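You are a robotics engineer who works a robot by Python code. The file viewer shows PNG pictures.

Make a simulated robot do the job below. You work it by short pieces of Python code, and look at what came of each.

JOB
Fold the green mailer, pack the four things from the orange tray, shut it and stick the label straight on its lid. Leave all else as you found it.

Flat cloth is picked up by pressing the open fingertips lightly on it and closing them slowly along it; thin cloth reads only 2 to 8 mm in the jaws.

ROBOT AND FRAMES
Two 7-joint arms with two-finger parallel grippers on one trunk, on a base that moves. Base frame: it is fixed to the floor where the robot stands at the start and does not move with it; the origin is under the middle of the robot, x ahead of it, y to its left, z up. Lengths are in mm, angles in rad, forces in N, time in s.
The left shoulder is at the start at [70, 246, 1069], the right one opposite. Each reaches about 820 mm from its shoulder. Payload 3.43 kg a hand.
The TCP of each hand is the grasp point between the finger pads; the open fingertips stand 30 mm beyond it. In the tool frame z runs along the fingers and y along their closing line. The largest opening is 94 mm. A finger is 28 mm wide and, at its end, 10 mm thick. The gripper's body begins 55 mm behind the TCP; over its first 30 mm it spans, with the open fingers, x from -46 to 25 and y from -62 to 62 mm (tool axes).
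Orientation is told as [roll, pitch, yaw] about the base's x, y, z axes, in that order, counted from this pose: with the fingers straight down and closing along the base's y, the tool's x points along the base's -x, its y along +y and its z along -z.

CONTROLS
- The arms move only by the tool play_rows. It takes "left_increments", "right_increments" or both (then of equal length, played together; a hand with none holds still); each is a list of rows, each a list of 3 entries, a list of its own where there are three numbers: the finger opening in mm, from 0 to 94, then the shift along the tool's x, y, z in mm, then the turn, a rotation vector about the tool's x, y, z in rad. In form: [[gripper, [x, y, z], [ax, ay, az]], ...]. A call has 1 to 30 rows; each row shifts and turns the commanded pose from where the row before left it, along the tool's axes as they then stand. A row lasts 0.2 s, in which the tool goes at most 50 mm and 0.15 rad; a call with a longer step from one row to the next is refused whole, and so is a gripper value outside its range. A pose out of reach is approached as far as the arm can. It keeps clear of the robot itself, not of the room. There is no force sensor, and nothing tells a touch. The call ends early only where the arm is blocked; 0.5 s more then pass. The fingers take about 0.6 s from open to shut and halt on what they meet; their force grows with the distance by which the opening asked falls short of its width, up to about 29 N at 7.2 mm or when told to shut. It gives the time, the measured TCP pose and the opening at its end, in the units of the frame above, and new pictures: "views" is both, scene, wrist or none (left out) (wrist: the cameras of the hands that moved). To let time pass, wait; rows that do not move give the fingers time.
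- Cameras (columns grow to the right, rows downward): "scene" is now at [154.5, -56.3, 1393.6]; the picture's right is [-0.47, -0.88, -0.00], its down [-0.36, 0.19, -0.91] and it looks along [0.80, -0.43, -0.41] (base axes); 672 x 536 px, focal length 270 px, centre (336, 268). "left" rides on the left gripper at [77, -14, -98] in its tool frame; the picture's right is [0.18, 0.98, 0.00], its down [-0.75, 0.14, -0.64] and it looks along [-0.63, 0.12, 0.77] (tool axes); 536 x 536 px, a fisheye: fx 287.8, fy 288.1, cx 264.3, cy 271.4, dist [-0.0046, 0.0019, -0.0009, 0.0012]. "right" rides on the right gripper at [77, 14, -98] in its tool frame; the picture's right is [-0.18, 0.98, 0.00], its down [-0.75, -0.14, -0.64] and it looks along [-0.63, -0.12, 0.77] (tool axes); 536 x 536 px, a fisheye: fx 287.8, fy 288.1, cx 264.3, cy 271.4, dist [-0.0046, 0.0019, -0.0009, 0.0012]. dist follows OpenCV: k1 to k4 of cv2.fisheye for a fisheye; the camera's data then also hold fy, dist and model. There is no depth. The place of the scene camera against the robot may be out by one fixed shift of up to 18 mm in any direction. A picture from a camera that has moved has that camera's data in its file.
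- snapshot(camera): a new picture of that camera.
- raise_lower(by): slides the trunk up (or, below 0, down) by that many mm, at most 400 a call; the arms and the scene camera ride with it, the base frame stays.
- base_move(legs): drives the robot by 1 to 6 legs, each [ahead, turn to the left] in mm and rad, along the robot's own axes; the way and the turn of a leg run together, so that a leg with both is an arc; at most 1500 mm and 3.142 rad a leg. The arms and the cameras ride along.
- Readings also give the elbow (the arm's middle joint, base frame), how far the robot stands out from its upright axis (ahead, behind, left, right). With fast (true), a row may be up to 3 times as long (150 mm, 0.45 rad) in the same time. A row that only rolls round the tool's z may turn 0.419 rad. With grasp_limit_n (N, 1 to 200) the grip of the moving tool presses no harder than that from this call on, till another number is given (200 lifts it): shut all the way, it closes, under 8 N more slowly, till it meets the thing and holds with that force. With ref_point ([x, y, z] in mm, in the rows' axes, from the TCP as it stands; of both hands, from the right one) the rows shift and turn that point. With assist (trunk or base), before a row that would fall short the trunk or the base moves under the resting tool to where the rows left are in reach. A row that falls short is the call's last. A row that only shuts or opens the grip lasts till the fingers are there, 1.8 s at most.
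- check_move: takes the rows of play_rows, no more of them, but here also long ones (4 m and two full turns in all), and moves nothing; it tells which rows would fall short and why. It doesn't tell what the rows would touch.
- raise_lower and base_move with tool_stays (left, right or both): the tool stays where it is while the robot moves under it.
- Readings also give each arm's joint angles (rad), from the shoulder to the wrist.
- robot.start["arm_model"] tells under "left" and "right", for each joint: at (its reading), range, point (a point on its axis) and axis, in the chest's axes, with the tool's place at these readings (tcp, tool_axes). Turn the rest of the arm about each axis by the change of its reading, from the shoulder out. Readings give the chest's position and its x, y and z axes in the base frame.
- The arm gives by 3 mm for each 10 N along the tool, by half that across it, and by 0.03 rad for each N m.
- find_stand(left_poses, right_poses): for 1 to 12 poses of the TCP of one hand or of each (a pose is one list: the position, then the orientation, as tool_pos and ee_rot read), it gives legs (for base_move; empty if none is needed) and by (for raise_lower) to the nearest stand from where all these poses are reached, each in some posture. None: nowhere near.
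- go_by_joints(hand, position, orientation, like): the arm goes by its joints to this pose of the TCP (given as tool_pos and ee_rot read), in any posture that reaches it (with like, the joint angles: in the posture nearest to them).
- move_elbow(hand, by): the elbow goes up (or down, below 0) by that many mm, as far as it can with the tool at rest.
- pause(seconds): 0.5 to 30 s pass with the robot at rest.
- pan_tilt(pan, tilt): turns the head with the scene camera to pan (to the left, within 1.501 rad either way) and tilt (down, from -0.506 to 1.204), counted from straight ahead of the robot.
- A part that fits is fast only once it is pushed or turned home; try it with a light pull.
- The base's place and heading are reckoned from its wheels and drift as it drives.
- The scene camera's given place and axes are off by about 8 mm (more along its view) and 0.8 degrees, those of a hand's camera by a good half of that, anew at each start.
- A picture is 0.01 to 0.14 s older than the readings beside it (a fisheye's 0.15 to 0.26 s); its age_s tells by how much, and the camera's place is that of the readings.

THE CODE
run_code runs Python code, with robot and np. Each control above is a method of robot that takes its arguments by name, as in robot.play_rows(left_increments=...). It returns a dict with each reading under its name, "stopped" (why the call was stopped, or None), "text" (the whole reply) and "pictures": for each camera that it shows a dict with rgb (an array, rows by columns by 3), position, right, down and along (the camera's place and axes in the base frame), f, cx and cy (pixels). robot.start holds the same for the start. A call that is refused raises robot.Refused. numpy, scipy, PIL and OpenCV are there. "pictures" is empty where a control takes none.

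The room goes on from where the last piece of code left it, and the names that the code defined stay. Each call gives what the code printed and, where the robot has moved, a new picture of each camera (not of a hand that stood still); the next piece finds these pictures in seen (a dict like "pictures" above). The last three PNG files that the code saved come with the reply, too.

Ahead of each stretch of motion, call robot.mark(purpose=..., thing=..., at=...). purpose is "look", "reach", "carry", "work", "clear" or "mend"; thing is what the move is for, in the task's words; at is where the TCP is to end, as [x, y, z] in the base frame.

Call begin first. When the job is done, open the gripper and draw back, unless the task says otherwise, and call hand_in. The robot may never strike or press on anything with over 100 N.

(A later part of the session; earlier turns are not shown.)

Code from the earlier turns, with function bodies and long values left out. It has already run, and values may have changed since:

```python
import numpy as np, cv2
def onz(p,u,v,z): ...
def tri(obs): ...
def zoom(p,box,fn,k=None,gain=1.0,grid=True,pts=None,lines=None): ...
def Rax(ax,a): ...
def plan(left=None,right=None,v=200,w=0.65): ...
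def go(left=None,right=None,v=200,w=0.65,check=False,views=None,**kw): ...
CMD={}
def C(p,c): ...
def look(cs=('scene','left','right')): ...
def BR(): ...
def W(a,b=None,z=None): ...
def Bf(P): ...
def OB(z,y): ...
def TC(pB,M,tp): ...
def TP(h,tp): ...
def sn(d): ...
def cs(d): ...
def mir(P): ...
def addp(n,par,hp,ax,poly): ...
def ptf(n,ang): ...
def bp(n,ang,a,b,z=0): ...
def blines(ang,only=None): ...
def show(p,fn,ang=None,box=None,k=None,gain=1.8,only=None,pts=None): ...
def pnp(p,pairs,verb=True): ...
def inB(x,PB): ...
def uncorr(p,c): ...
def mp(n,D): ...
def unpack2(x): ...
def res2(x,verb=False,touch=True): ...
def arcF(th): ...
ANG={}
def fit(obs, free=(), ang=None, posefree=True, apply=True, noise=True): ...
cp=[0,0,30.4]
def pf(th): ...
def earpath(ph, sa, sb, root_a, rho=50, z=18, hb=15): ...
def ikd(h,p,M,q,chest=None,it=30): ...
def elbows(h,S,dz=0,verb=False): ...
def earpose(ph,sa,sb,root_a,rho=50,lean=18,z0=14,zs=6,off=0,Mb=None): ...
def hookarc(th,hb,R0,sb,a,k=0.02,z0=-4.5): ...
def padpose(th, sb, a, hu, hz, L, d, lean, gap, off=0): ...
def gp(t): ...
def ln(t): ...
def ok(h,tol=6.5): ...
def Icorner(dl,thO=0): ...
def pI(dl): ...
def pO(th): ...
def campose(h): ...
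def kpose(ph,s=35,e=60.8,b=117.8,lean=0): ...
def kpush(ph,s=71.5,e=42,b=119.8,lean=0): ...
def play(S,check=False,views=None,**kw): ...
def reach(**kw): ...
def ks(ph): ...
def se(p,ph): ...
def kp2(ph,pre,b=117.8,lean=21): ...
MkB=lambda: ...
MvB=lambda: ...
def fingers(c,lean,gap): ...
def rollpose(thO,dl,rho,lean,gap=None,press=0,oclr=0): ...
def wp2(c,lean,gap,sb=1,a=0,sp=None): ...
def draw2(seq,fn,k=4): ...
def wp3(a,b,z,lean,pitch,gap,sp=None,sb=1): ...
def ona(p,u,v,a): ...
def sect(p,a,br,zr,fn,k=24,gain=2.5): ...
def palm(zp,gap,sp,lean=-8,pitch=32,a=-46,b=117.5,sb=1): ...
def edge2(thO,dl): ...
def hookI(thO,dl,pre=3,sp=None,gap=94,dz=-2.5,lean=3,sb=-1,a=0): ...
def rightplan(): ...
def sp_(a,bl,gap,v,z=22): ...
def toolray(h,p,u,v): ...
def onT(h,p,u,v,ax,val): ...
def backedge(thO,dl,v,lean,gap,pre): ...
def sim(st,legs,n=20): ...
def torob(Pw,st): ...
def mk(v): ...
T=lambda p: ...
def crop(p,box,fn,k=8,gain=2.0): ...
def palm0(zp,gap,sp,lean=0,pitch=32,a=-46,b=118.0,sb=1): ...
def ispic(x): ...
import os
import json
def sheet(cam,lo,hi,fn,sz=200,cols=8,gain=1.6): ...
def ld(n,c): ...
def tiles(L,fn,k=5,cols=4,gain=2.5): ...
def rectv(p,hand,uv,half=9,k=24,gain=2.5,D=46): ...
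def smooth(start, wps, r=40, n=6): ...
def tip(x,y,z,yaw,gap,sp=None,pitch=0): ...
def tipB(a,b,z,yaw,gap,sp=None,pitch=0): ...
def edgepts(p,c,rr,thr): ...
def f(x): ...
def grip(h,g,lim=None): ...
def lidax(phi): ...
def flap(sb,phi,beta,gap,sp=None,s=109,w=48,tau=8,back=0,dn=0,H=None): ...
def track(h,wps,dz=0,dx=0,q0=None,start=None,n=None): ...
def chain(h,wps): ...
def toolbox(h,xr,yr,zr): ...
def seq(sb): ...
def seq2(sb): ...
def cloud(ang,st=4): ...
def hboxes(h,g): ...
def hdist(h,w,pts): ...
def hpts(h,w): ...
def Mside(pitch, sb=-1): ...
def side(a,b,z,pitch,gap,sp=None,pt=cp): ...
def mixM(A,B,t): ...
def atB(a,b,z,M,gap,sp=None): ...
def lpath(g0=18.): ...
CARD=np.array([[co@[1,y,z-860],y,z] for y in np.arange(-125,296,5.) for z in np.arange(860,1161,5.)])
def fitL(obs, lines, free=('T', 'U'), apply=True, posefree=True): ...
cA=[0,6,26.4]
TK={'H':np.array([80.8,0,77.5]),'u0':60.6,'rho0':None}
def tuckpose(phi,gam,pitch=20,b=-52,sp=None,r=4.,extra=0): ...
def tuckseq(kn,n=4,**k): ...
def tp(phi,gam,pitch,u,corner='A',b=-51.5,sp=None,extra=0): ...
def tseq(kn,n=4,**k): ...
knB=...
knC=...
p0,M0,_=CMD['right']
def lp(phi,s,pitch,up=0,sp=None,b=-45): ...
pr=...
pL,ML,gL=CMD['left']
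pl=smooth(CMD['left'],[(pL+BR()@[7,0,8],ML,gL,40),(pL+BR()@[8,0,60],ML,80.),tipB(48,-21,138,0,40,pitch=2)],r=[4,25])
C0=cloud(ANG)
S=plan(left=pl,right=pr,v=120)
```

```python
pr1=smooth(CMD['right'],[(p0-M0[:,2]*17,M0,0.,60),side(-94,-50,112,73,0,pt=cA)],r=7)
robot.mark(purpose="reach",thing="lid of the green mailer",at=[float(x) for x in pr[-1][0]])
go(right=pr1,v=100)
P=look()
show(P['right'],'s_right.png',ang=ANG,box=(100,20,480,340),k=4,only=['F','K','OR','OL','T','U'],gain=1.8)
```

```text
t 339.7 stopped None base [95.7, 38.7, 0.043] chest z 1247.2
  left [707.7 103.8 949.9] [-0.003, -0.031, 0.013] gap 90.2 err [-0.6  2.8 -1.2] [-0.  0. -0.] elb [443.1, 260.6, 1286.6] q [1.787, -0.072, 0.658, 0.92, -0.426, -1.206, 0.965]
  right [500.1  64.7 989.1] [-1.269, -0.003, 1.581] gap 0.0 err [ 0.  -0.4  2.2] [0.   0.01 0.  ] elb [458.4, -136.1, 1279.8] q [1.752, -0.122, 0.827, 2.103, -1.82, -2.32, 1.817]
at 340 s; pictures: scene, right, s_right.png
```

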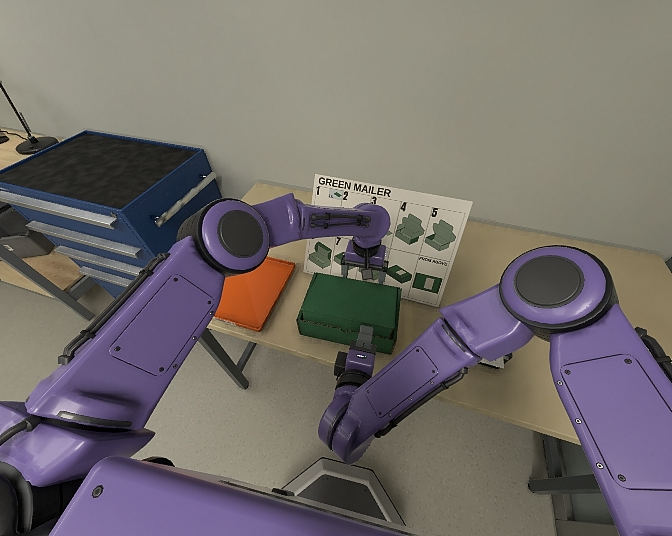

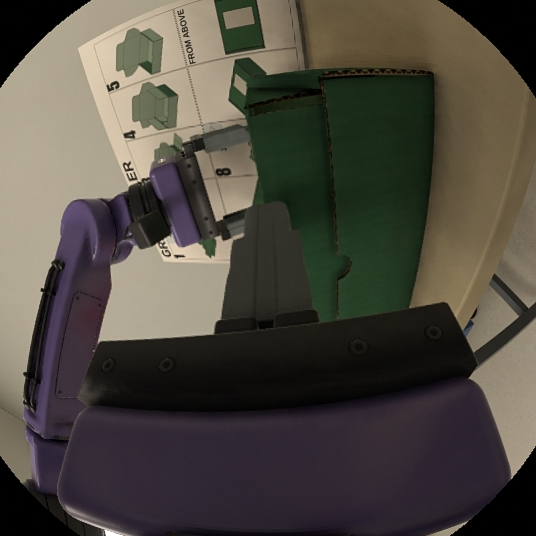

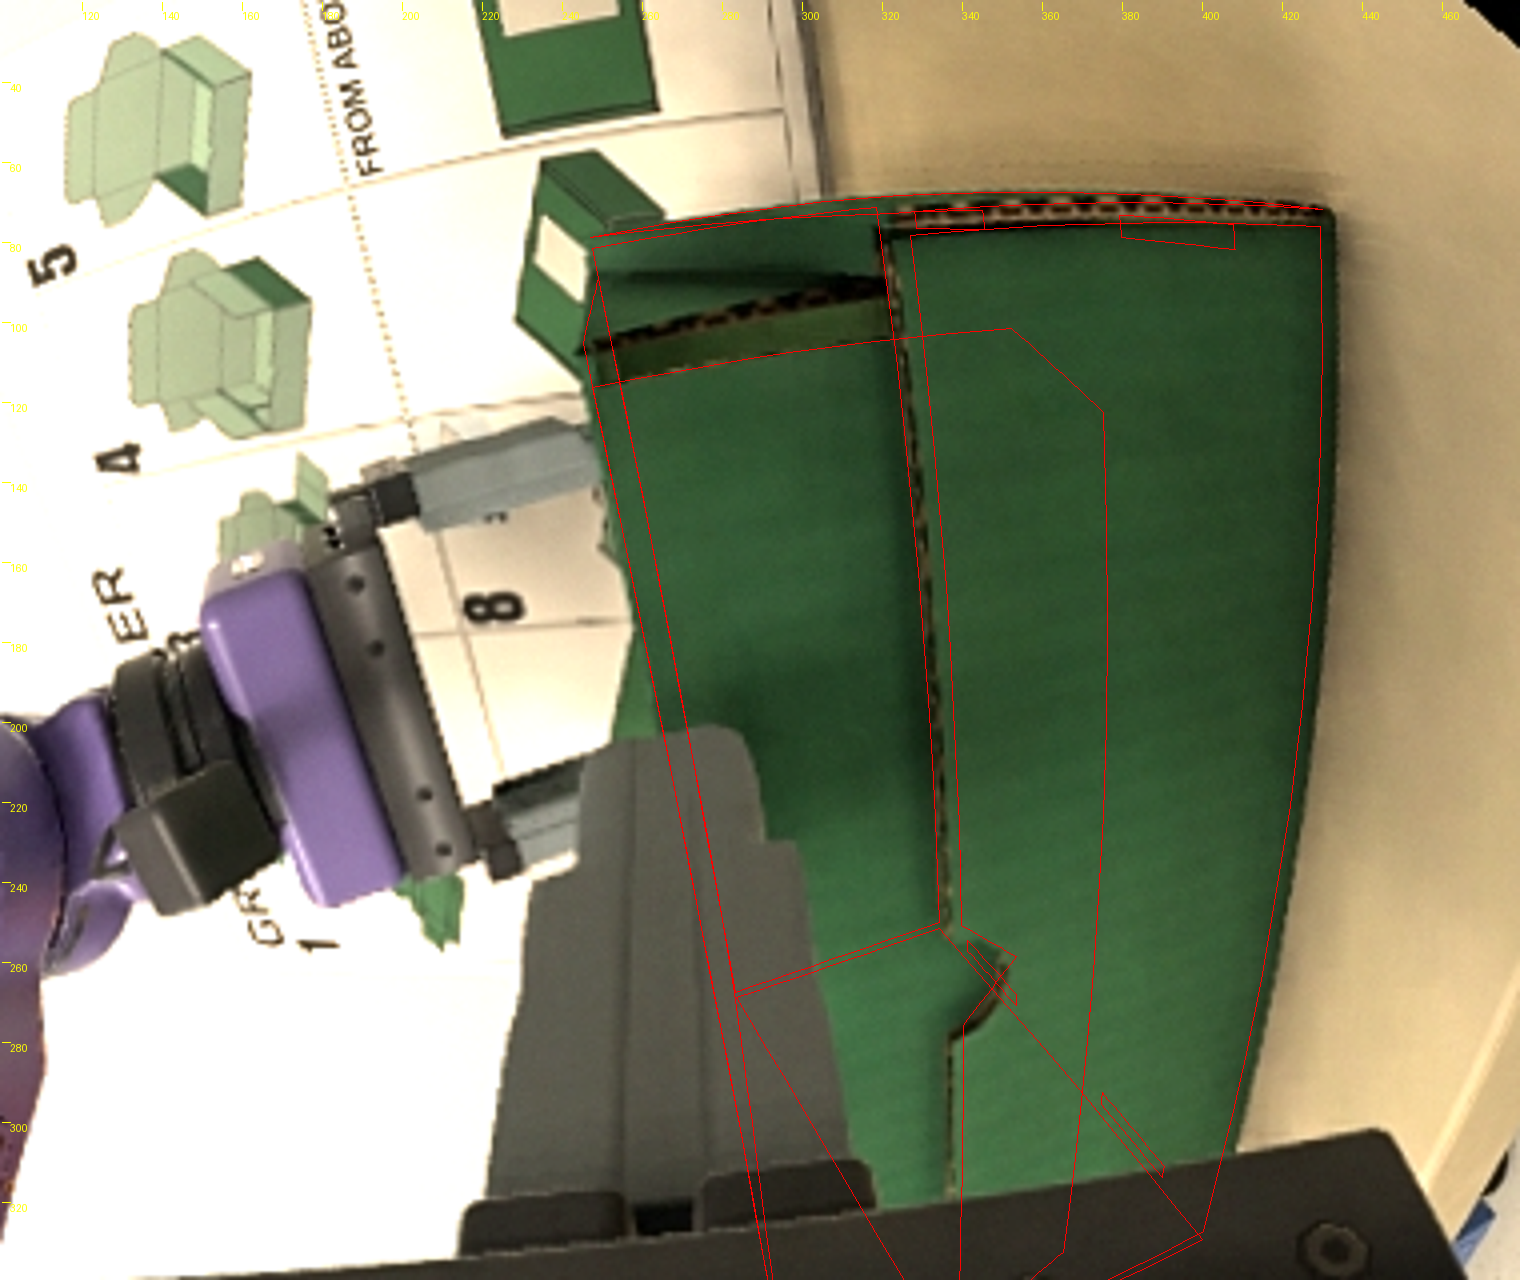

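```python
pr=smooth(CMD['right'],[side(-92,-49,135,66,0,pt=cA),lp(15.5,136,58,13),lp(15,136,56,0,70),lp(7,136,55,0,50),lp(-0.7,136,55,-2,35)],r=[12,8,0,0])
if reach(left=pl,right=pr,v=120):
    robot.mark(purpose="work",thing="lid of the green mailer",at=[float(x) for x in pr[-1][0]])
    go(left=pl,right=pr,v=120)
    P=look()
    ANG.update(T=90,U=90)
    show(P['right'],'s_right.png',ang=ANG,box=(100,20,480,340),k=4,only=['F','K','OR','OL','T'],gain=1.8)
    show(P['left'],'s_left.png',ang=ANG,box=(0,0,536,350),k=2,only=['F','K','OL','OR','T'],gain=1.8)
    print(TP('left',cp),TP('right',cA))
```

```text
check 10 rows: every row is in reach
t 342.2 stopped None base [95.7, 38.7, 0.043] chest z 1252.0
  left [ 664.3   99.3 1029.5] [-0.003, -0.04, 0.005] gap 40.5 err [ 0.1  3.7 -0.3] [-0.   -0.01 -0.  ] elb [419.1, 281.4, 1374.7] q [2.082, 0.003, 0.665, 1.281, -0.391, -1.169, 1.058]
  right [541.2  72.3 964. ] [-0.959, -0.002, 1.582] gap 0.0 err [0.3 1.8 3.4] [0. 0. 0.] elb [462.5, -177.5, 1283.1] q [1.737, 0.04, 0.906, 1.998, -2.005, -1.773, 1.309]
[ 48.24 -17.36 137.72] [-58.14 -43.1   82.53]
at 342 s; pictures: scene, right, left, s_right.png, s_left.png
```

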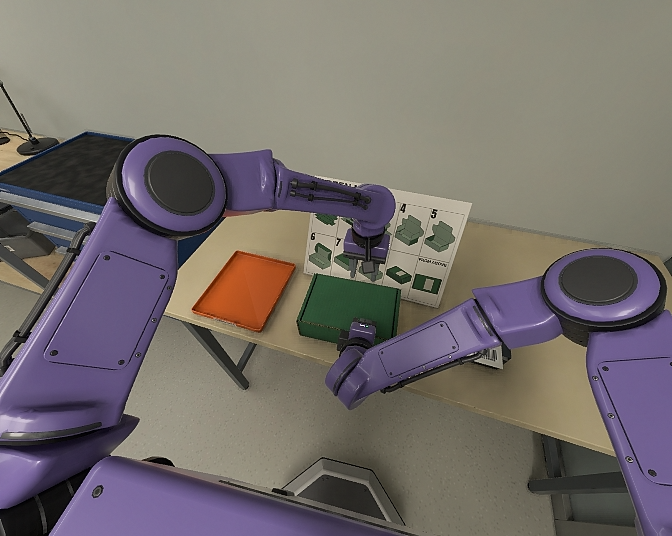

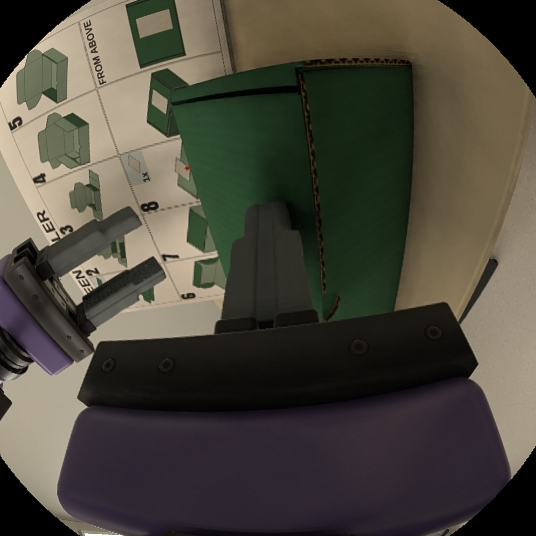

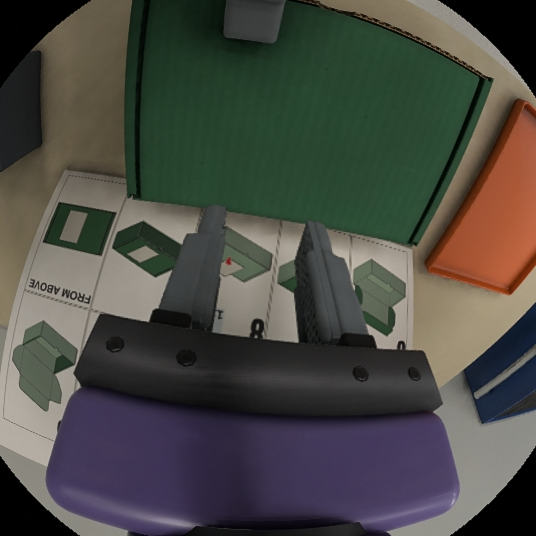

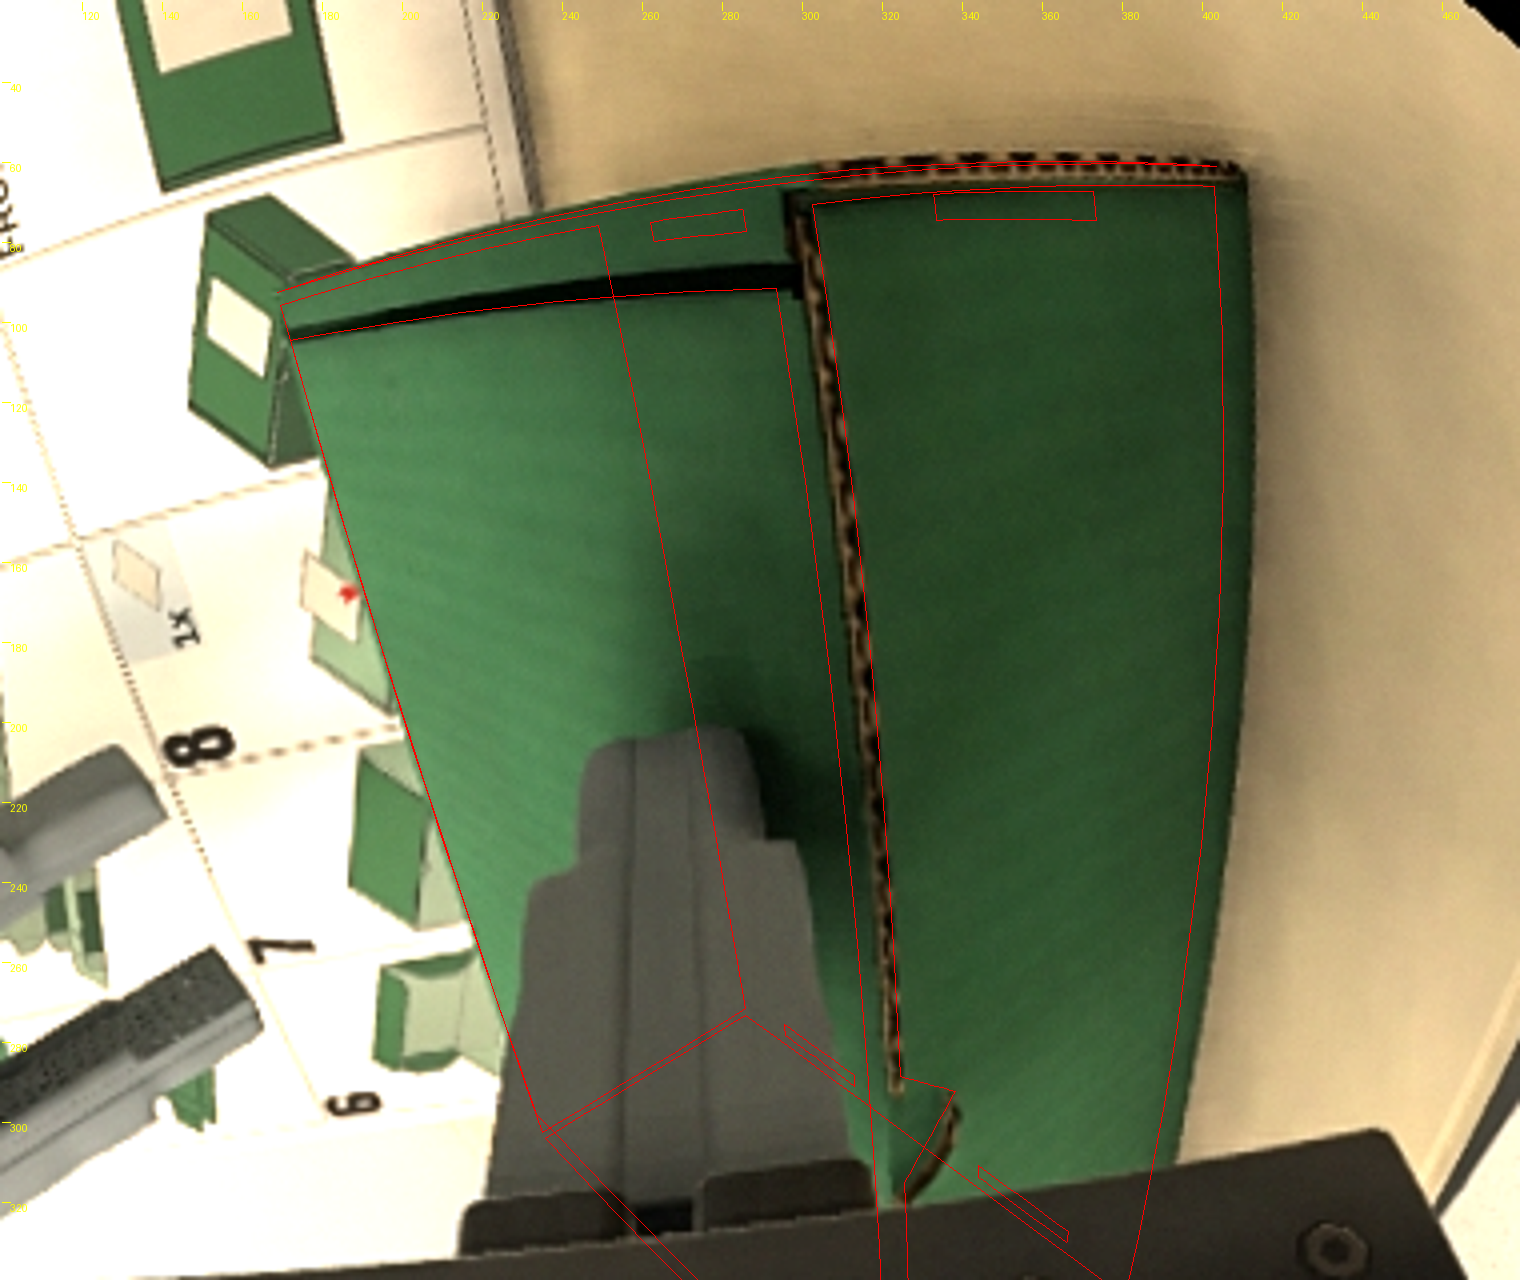

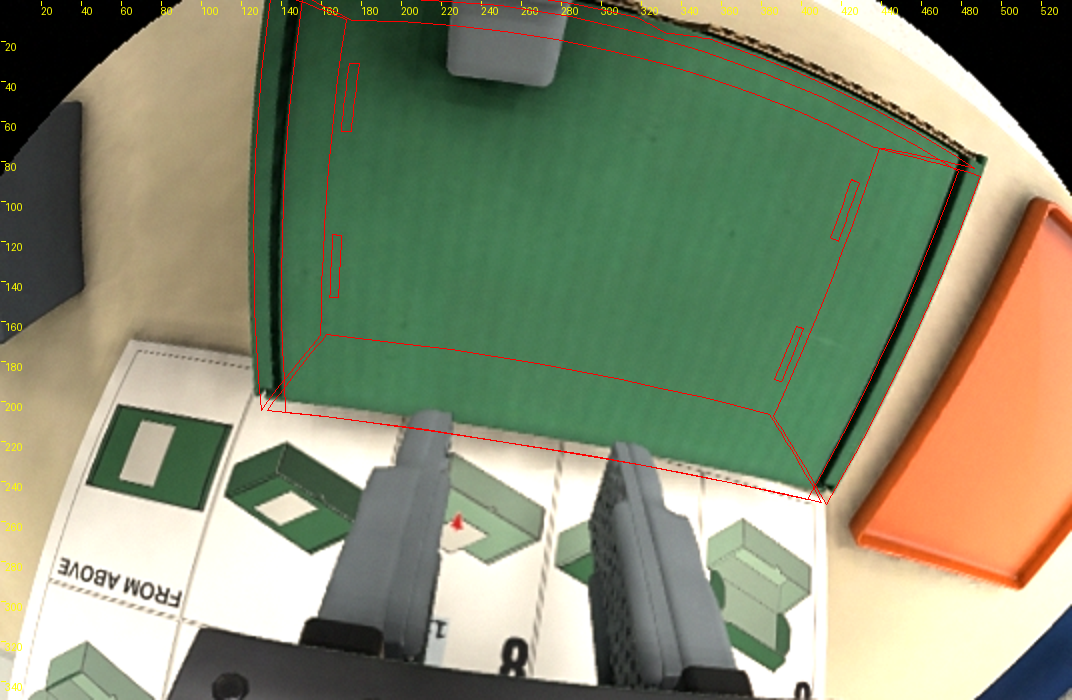

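```python
P_shut=P
fs=sorted(f for f in os.listdir('pics') if f.endswith('_right.json') and int(f[:3])>535)
last=None
for f in fs:
    d=json.load(open('pics/'+f)); 
    if last is None or np.linalg.norm(np.array(d['position'])-last)>5: print(f,d['position'])
    last=np.array(d['position'])
```

```text
536_right.json [514.2, 9.7, 1078.0]
546_right.json [571.2, -188.9, 1216.5]
610_right.json [586.0, -130.8, 1216.6]
619_right.json [705.2, -129.3, 1173.2]
630_right.json [543.8, 34.2, 1158.5]
636_right.json [436.0, 34.7, 1006.1]
645_right.json [498.7, -14.1, 1209.2]
661_right.json [464.2, -12.9, 1108.8]
668_right.json [416.7, -12.3, 1006.9]
674_right.json [406.9, -12.9, 967.0]
681_right.json [428.3, -13.9, 1010.4]
687_right.json [415.2, -12.5, 960.9]
694_right.json [402.5, -12.8, 1006.0]
700_right.json [452.7, -6.5, 1008.9]
at 342 s; pictures: none, as the robot has not moved
```

```python
Ra,Rb,Rc,Rd=[C(ld(n,'right'),'right') for n in(546,610,630,636)]
tiles([(630,Rc,(0,105,150,255)),(636,Rd,(0,130,150,280))],'z1.png',k=6,cols=2,gain=1.5)
crop(Rc,(0,105,150,255),'z1.png',k=8,gain=1.5)
crop(Rd,(0,130,130,275),'z2.png',k=8,gain=1.7)
crop(Ra,(150,0,345,150),'z3.png',k=7,gain=1.3)
```

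```text
at 342 s; pictures: z1.png, z2.png, z3.png
```

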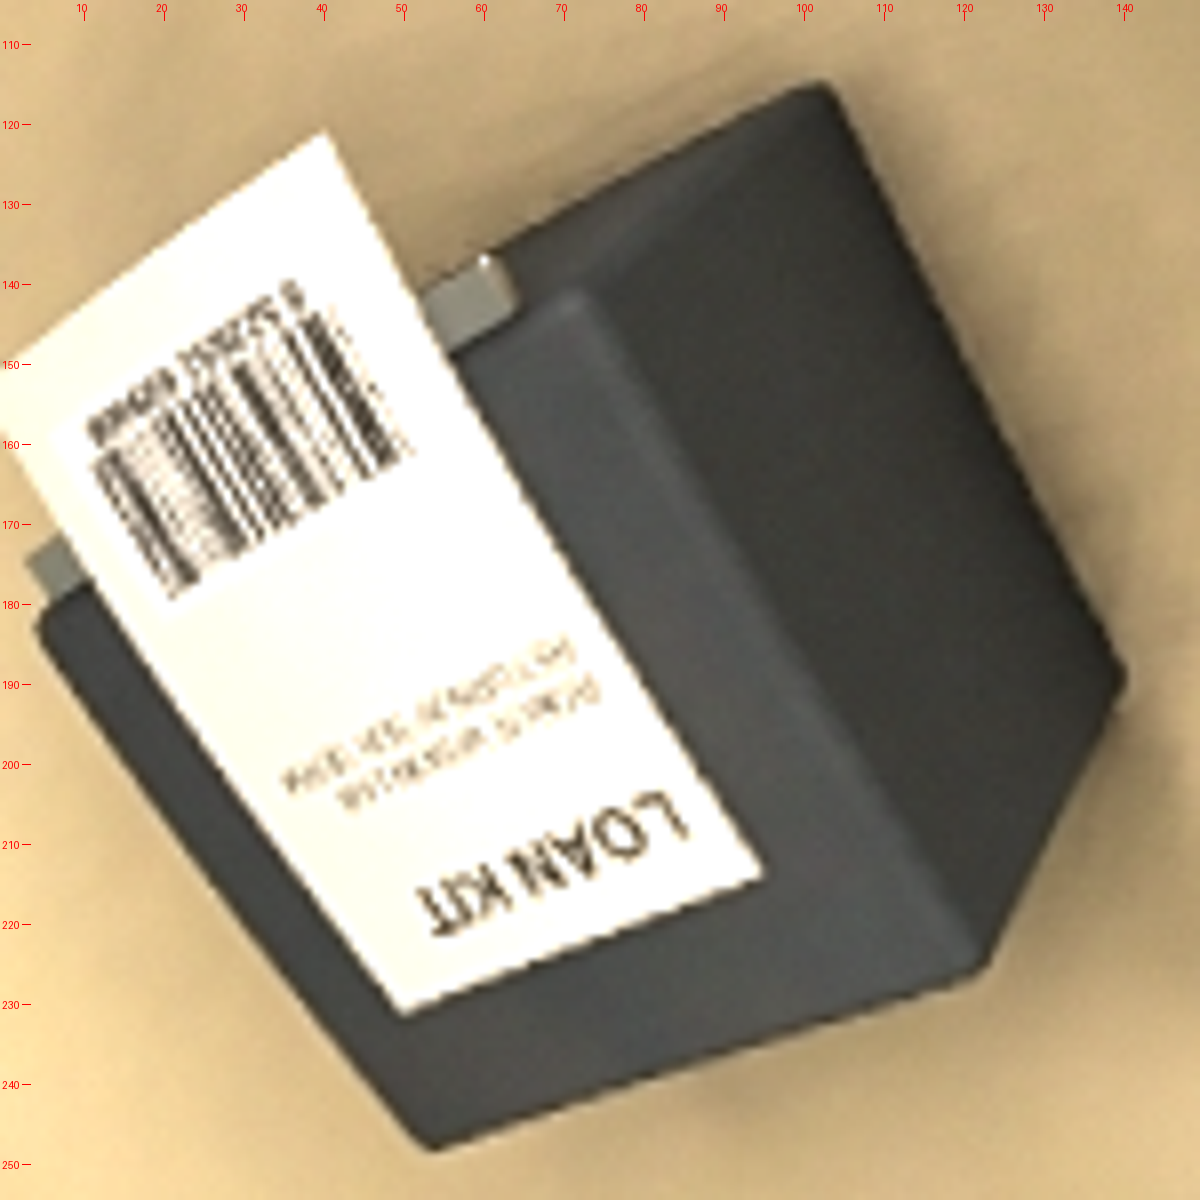

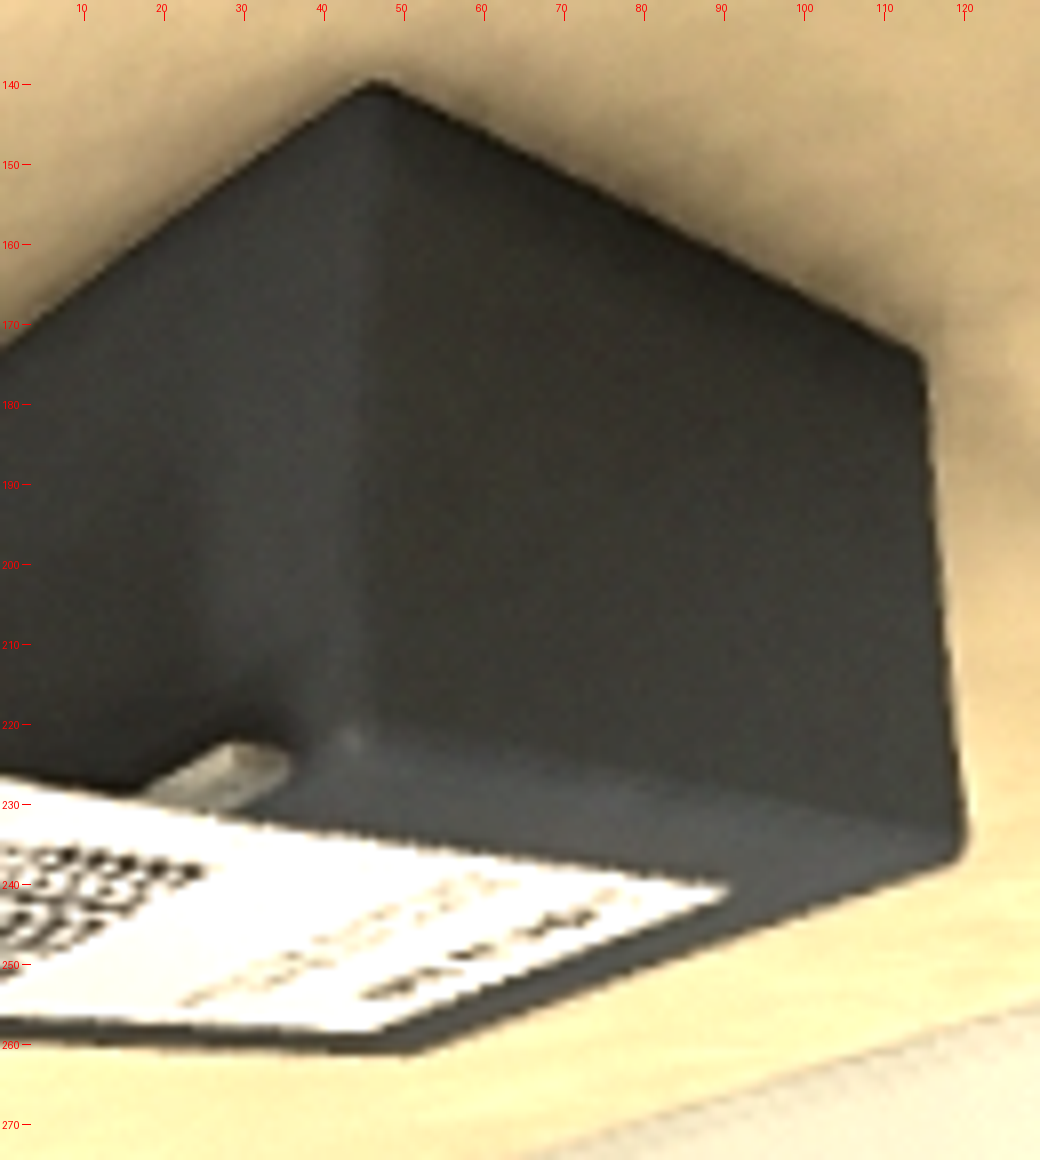

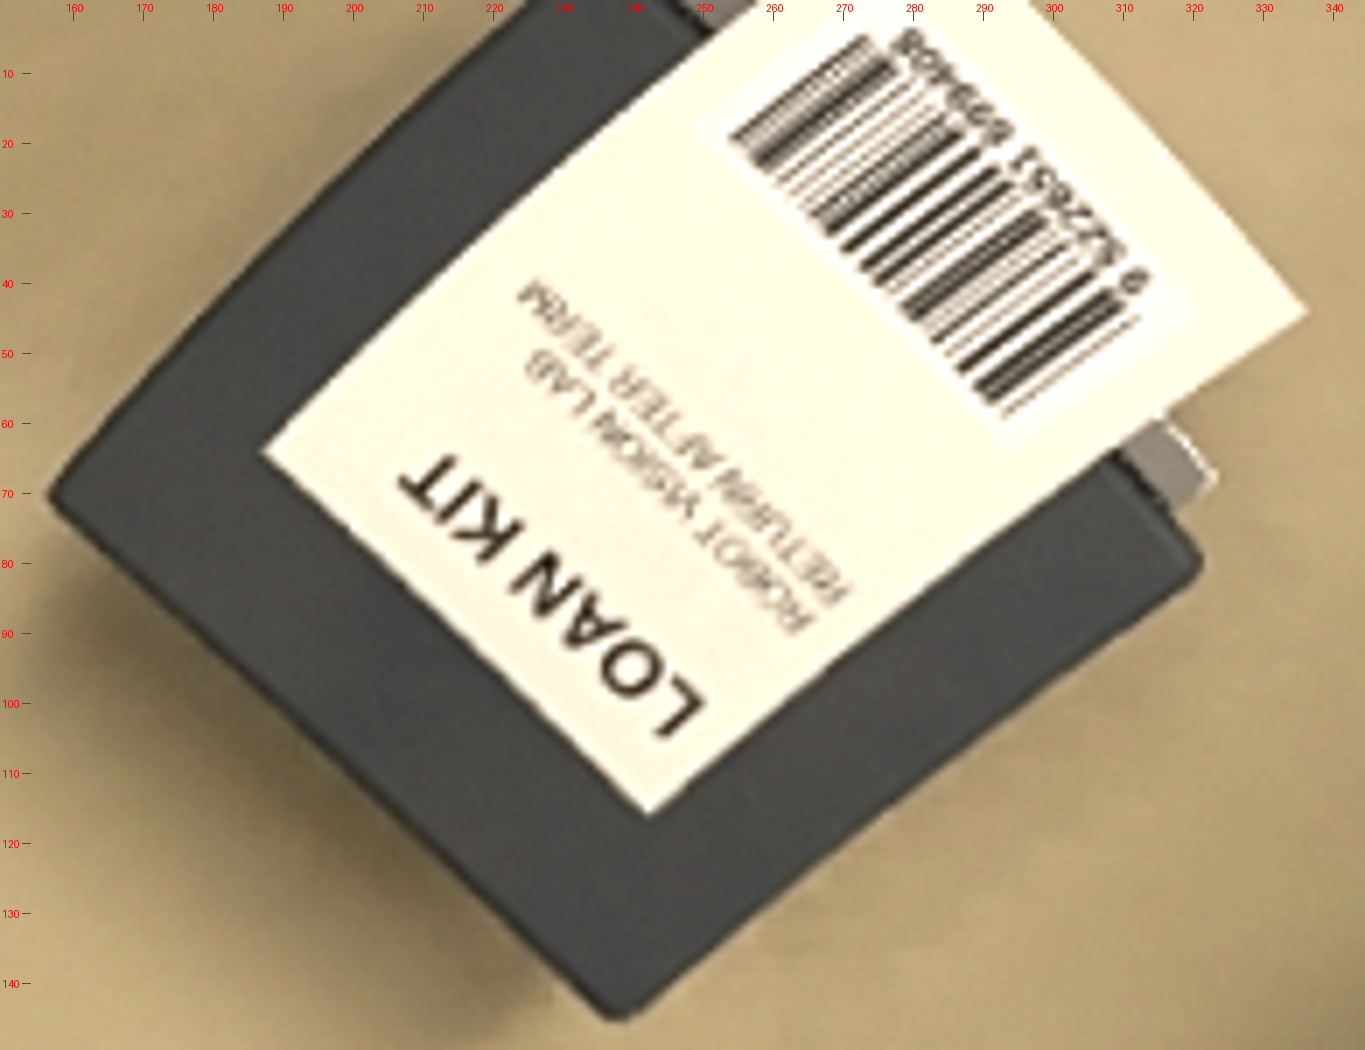

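```python
o={'farL':[(Rc,95.2,214),(Rd,91.5,240.6),(Ra,242,116.3)],'farR':[(Rc,50,231.7),(Rd,46,258.4),(Ra,186.3,64.2)],'nearL':[(Rc,40.2,120.5),(Ra,336.6,43.8)],
   'bar_front_left':[(Rc,60,137),(Rd,29,222.2),(Ra,323,67.5)],'disp_top_frontL':[(Rc,71,141.5),(Rd,43.5,222),(Ra,320.5,80)],'foot_frontL':[(Rc,102,114.5),(Rd,46.5,139.3)],'top_backL':[(Rc,122.5,226.3),(Rd,120,236),(Ra,237.5,145.5)],'top_backR':[(Rc,53,248.5),(Rd,50,261.5),(Ra,156,70.3)]}
LB={}
for n,ob in o.items(): LB[n],e=tri(ob); print(n,LB[n].round(1),e)
for z in (934,936): print(z,[onz(Ra,*q,z).round(1) for q in((242,116.3),(186.3,64.2),(336.6,43.8))],[onz(Rc,*q,z).round(1) for q in((95.2,214),(50,231.7),(40.2,120.5))])
v=LB['farL']-LB['nearL']; print(np.linalg.norm(v),np.degrees(np.arctan2(v[1],v[0])),np.linalg.norm(LB['farL']-LB['farR']))
```

```text
farL [ 650.9 -172.8  934.9] [0.8 1.1 0.7]
farR [ 646.7 -249.4  935.4] [0.9 1.3 0.7]
nearL [ 535.5 -166.6  932.8] [0.2 0.2]
bar_front_left [ 561.4 -156.4  932.5] [0.9 1.3 0.6]
disp_top_frontL [ 571.1 -148.5  933.1] [0.9 0.8 0.7]
foot_frontL [ 569.7 -145.6  864. ] [0.9 0.9]
top_backL [ 678.1 -154.6  932.3] [0.6 0.6 0.6]
top_backR [ 670.6 -271.3  933.1] [0.8 0.7 0.5]
934 [array([ 651. , -173.5,  934. ]), array([ 646.8, -250.4,  934. ]), array([ 535.9, -166.7,  934. ])] [array([ 650.4, -173.3,  934. ]), array([ 646.4, -251. ,  934. ]), array([ 535.3, -165.6,  934. ])]
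936 [array([ 650.5, -173.6,  936. ]), array([ 646.3, -250. ,  936. ]), array([ 536.2, -166.9,  936. ])] [array([ 649.5, -171.5,  936. ]), array([ 645.5, -248.5,  936. ]), array([ 535.4, -163.9,  936. ])]
115.61486757216456 -3.0904572752053157 76.66623998367834
at 342 s; pictures: none, as the robot has not moved
```

```python
def lab(x,y,z,pitch,yaw,gap,sp=None,pt=cp):
    zt=np.array([sn(pitch),0,-cs(pitch)]); xt=np.array([0,-1,0.]); M=Rax([0,0,1],np.radians(yaw))@np.array([xt,np.cross(zt,xt),zt]).T
    o=(np.array([x,y,z],float)-M@np.array(pt,float),M,float(gap)); return o+(sp,) if sp else o
LN=np.array([533.4,-204.9,934.2]); lyaw=-3.1; ld_=np.array([cs(lyaw),sn(lyaw),0])
p0,M0,_=CMD['right']
g0=LN+ld_*17.5
pr=smooth(CMD['right'],[(p0+[0,0,26],M0,0.,90),lab(530,-70,968,74,-1,14),lab(503,-203,936,90,lyaw,26),lab(*g0,90,lyaw,26,70)],r=[12,50,22])
ANG.update(T=90,U=90); C0=cloud(ANG)
DISP=np.array([[x,y,z] for x in np.arange(559,680,5.) for y in np.arange(-272,-144,5.) for z in (862,880,900,920,933)]); LABP=np.array([LN+ld_*s+np.array([-ld_[1],ld_[0],0])*t for s in np.arange(0,116,4) for t in np.arange(-38,39,4)])
TAB=np.array([[475+0.058*y+dx,y,860] for y in np.arange(-400,300,5.) for dx in (0,10,20,40,60,80)])
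for w in plan(right=pr)['right']: print((w[0]+w[1]@cp).round(0),round(w[2]),'box',hdist('right',w,C0),'disp',hdist('right',w,DISP),'lab',hdist('right',w,LABP),'tab',hdist('right',w,TAB))
print(reach(right=pr))
_=track('right',[pr[7],pr[14],pr[-1],lab(*(g0+[-8,0,35]),81,lyaw,0),lab(575,-60,975,81,0,0),lab(575,97,957,81,0,0)])
```

```text
[566.  71. 952.] 0 box (3.5, 0) disp (166.1, 7) lab (167.1, 7) tab (83.6, 0)
[563.  60. 969.] 1 box (20.0, 0) disp (168.1, 7) lab (166.6, 7) tab (100.2, 0)
[554.  23. 969.] 5 box (17.5, 0) disp (154.3, 7) lab (146.0, 7) tab (98.0, 0)
[545. -14. 968.] 8 box (15.9, 0) disp (123.3, 0) lab (133.6, 7) tab (91.2, 4)
[535. -51. 967.] 12 box (34.3, 0) disp (89.6, 0) lab (104.2, 0) tab (83.9, 4)
[527. -88. 963.] 16 box (69.5, 0) disp (60.0, 0) lab (68.0, 0) tab (74.6, 4)
[ 519. -124.  955.] 19 box (106.0, 0) disp (44.2, 0) lab (35.4, 0) tab (63.9, 4)
[ 512. -160.  946.] 22 box (142.7, 0) disp (47.6, 0) lab (24.7, 0) tab (54.5, 4)
[ 508. -195.  938.] 25 box (177.1, 0) disp (50.7, 0) lab (27.7, 0) tab (45.7, 4)
[ 518. -203.  936.] 26 box (182.6, 6) disp (40.8, 0) lab (19.7, 0) tab (34.1, 4)
[ 531. -205.  935.] 26 box (176.1, 6) disp (27.5, 0) lab (12.5, 0) tab (22.0, 4)
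[ 544. -205.  934.] 26 box (169.6, 6) disp (14.1, 0) lab (12.7, 0) tab (13.2, 4)
[ 551. -206.  934.] 26 box (166.7, 6) disp (7.4, 0) lab (13.0, 2) tab (12.2, 4)
check 13 rows: every row is in reach
True
r [515. -22. 980.] e 0.0 q [ 1.75  0.21  0.72  2.28 -2.11 -2.17  1.67] margin 0.23 4 elb [ 464. -231. 1282.] wr [ 339.  -20. 1053.]
r [ 477. -181.  942.] e 0.0 q [ 1.44  0.68  0.38  2.26 -2.63 -2.7   2.02] margin 0.16 6 elb [ 411. -366. 1195.] wr [ 287. -172.  951.]
r [ 521. -204.  934.] e 0.0 q [ 1.54  0.61  0.3   2.14 -2.66 -2.55  2.05] margin 0.2 5 elb [ 424. -352. 1216.] wr [ 331. -194.  934.]
r [ 513. -204.  974.] e 0.0 q [ 1.83  0.56  0.16  2.38 -2.61 -2.35  1.97] margin 0.13 4 elb [ 430. -341. 1287.] wr [ 326. -194. 1004.]
r [545. -60. 980.] e 0.0 q [ 1.68  0.29  0.59  2.21 -2.32 -2.35  1.79] margin 0.3 4 elb [ 462. -259. 1259.] wr [ 357.  -60. 1010.]
r [545.  97. 962.] e 0.0 q [ 1.47 -0.09  0.85  1.79 -2.13 -2.35  1.64] margin 0.31 2 elb [ 457. -143. 1204.] wr [357.  97. 992.]
at 342 s; pictures: scene
```

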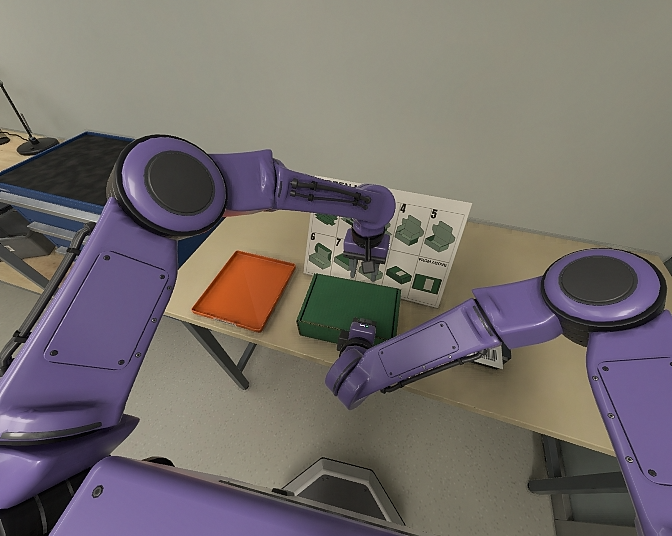

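```python
pr=smooth(CMD['right'],[(p0+[0,0,26],M0,0.,90),lab(534,-70,968,73,-1,14),lab(511,-202,937,87.5,lyaw,27),lab(*g0,90,lyaw,26,70)],r=[12,50,16])
if reach(right=pr):
    robot.mark(purpose="reach",thing="label on the dispenser",at=[float(x) for x in pr[-1][0]])
    go(right=pr)
    P=look()
    e2=np.array([-ld_[1],ld_[0],0]); LO=[LN+e2*38.3,LN+e2*38.3+ld_*115.5,LN-e2*38.3+ld_*115.5,LN-e2*38.3,LN+e2*38.3]
    zoom(P['right'],(170,60,370,330),'z1.png',k=5,gain=1.6,lines=[LO])
    zoom(P['scene'],(430,290,530,400),'z2.png',k=10,gain=1.3,lines=[LO])
    show(P['left'],'s_left.png',box=(0,0,536,350),k=2,gain=1.8)
```

```text
check 12 rows: every row is in reach
t 345.4 stopped None base [95.7, 38.7, 0.043] chest z 1253.8
  left [ 663.3   98.7 1028.8] [-0.003, -0.038, 0.005] gap 40.5 err [-0.9  3.1 -1. ] [-0. -0. -0.] elb [419.6, 283.4, 1372.9] q [2.068, 0.009, 0.677, 1.276, -0.407, -1.175, 1.066]
  right [ 521.8 -203.2  934.5] [-1.562, -0.004, 1.518] gap 26.0 err [1.3 1.  0.3] [0.   0.01 0.  ] elb [439.4, -322.5, 1224.9] q [1.578, 0.485, 0.232, 2.143, -2.438, -2.663, 2.255]
at 345 s; pictures: scene, right, z1.png, z2.png, s_left.png
```

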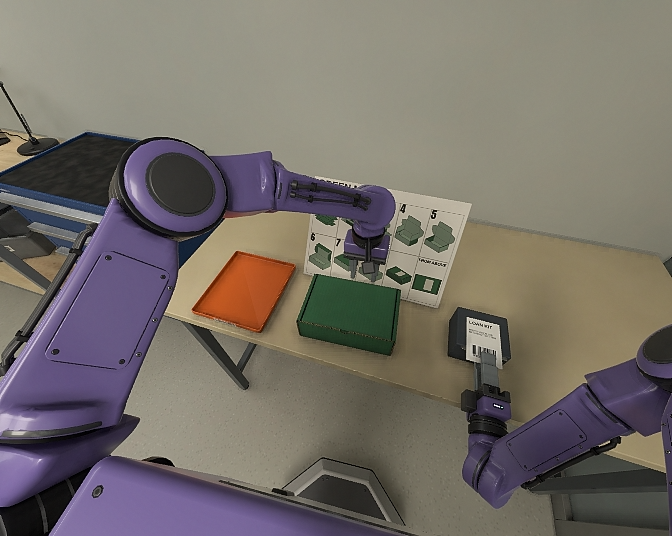

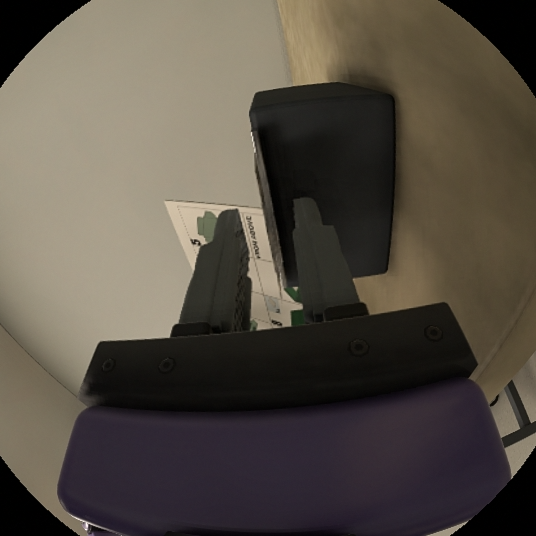

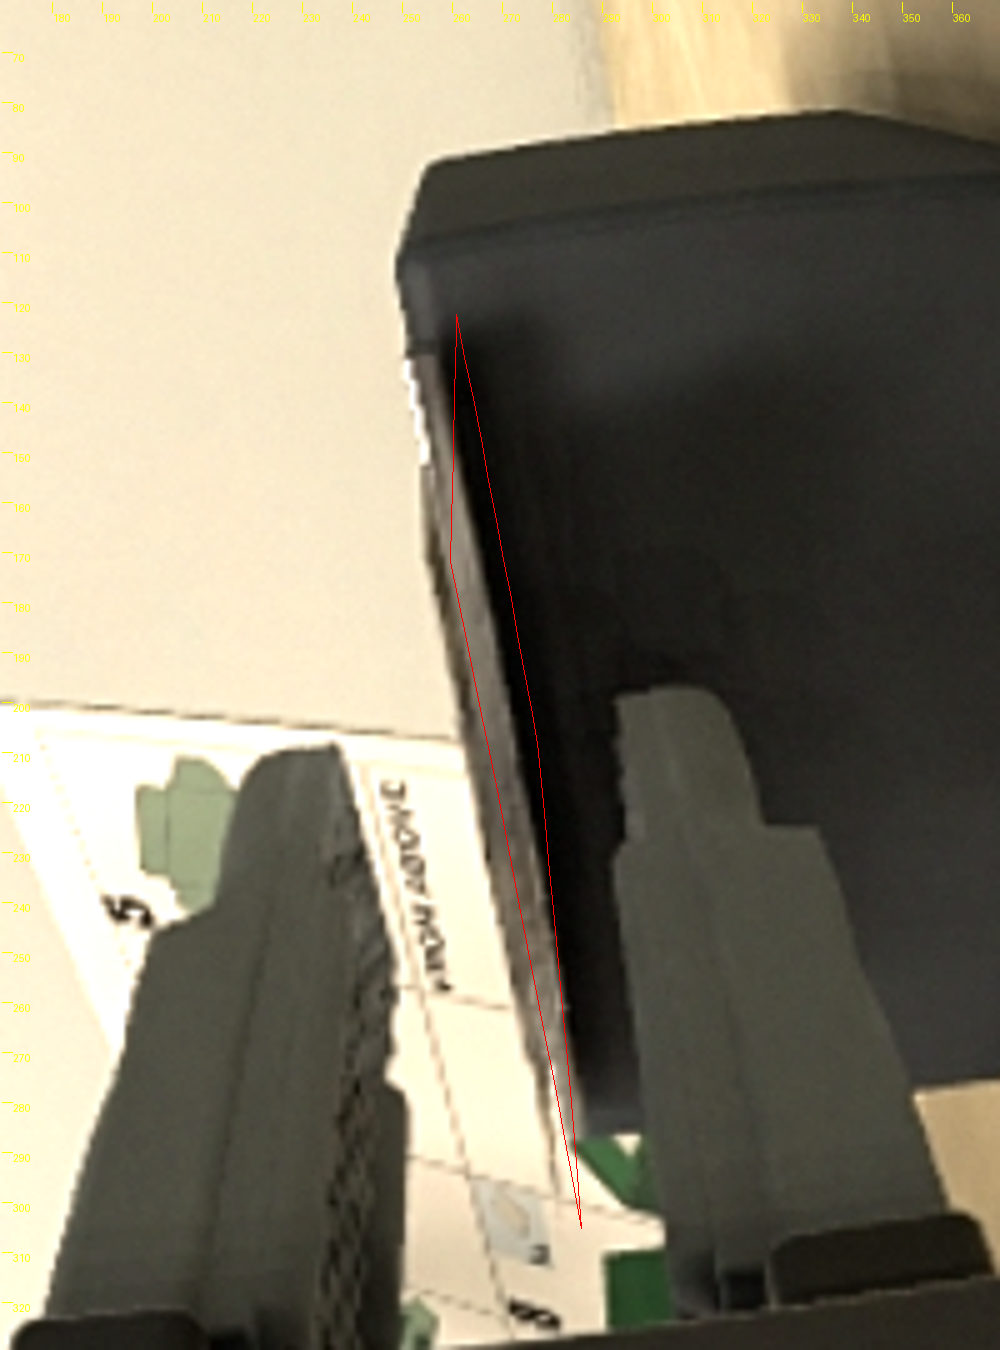

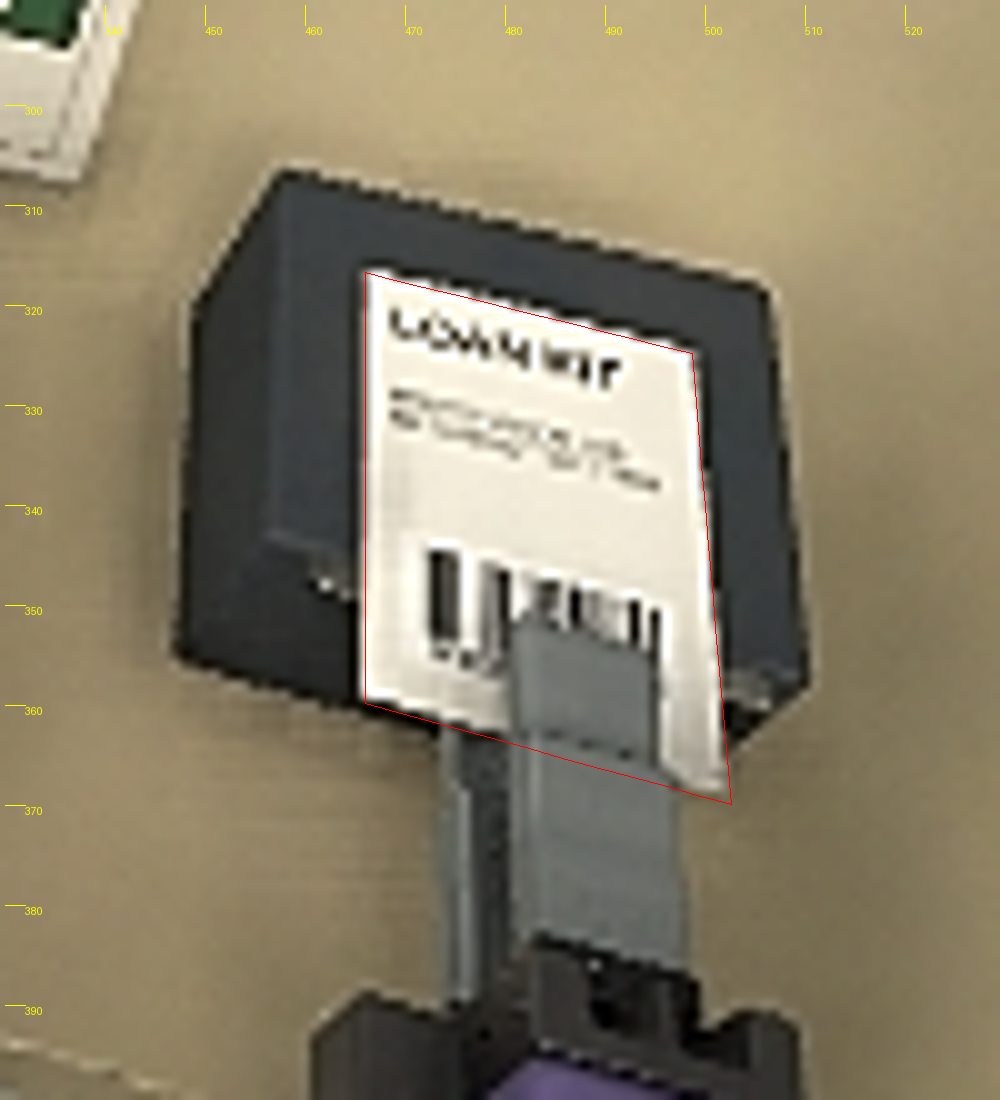

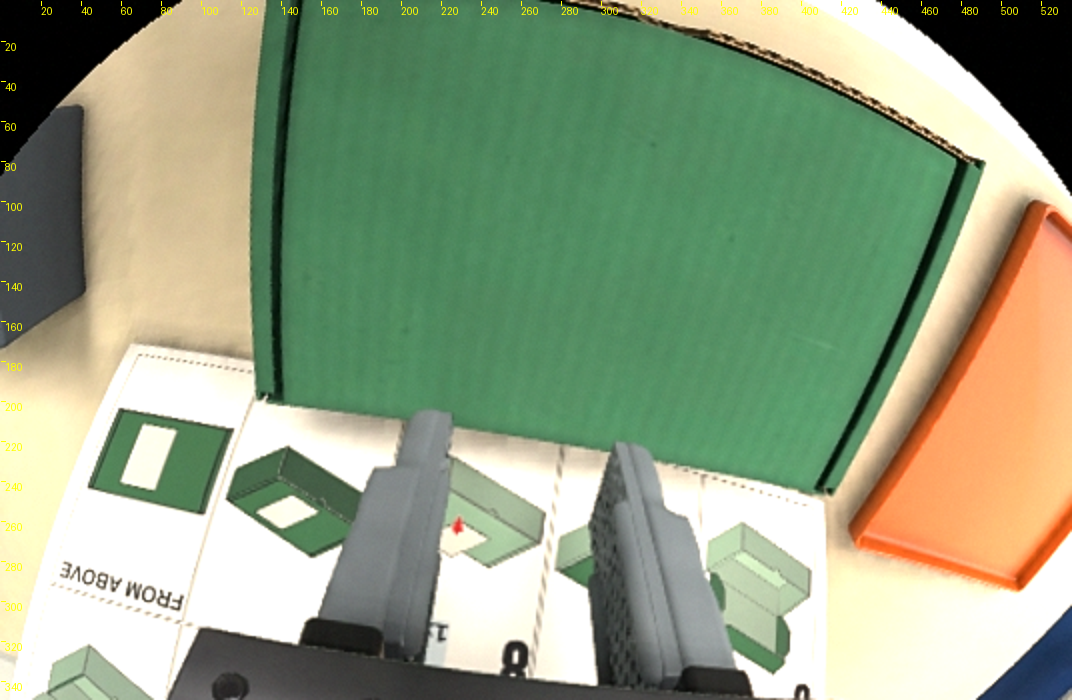

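```python
g1=g0+[0,0,1.8]
robot.mark(purpose="reach",thing="label on the dispenser",at=[float(x) for x in lab(*g1,90,lyaw,0)[0]])
play({'right':[lab(*g1,90,lyaw,17),lab(*g1,90,lyaw,8),lab(*g1,90,lyaw,0),lab(*g1,90,lyaw,0)]})
P=look(); P_pin=P
zoom(P['right'],(170,60,370,330),'z1.png',k=5,gain=1.8)
zoom(P['scene'],(430,290,530,400),'z2.png',k=10,gain=1.3,lines=[LO])
```

```text
t 346.6 stopped None base [95.7, 38.7, 0.043] chest z 1253.8
  left [ 663.3   98.9 1028.8] [-0.003, -0.038, 0.005] gap 40.5 err [-0.9  3.3 -1. ] [-0. -0. -0.] elb [419.6, 283.4, 1372.9] q [2.068, 0.009, 0.677, 1.276, -0.407, -1.175, 1.066]
  right [ 522.5 -202.9  936.4] [-1.562, -0.002, 1.518] gap 0.1 err [2.  1.3 0.4] [0.   0.01 0.  ] elb [439.8, -320.9, 1227.9] q [1.583, 0.485, 0.232, 2.149, -2.436, -2.663, 2.25]
at 347 s; pictures: scene, right, z1.png, z2.png
```

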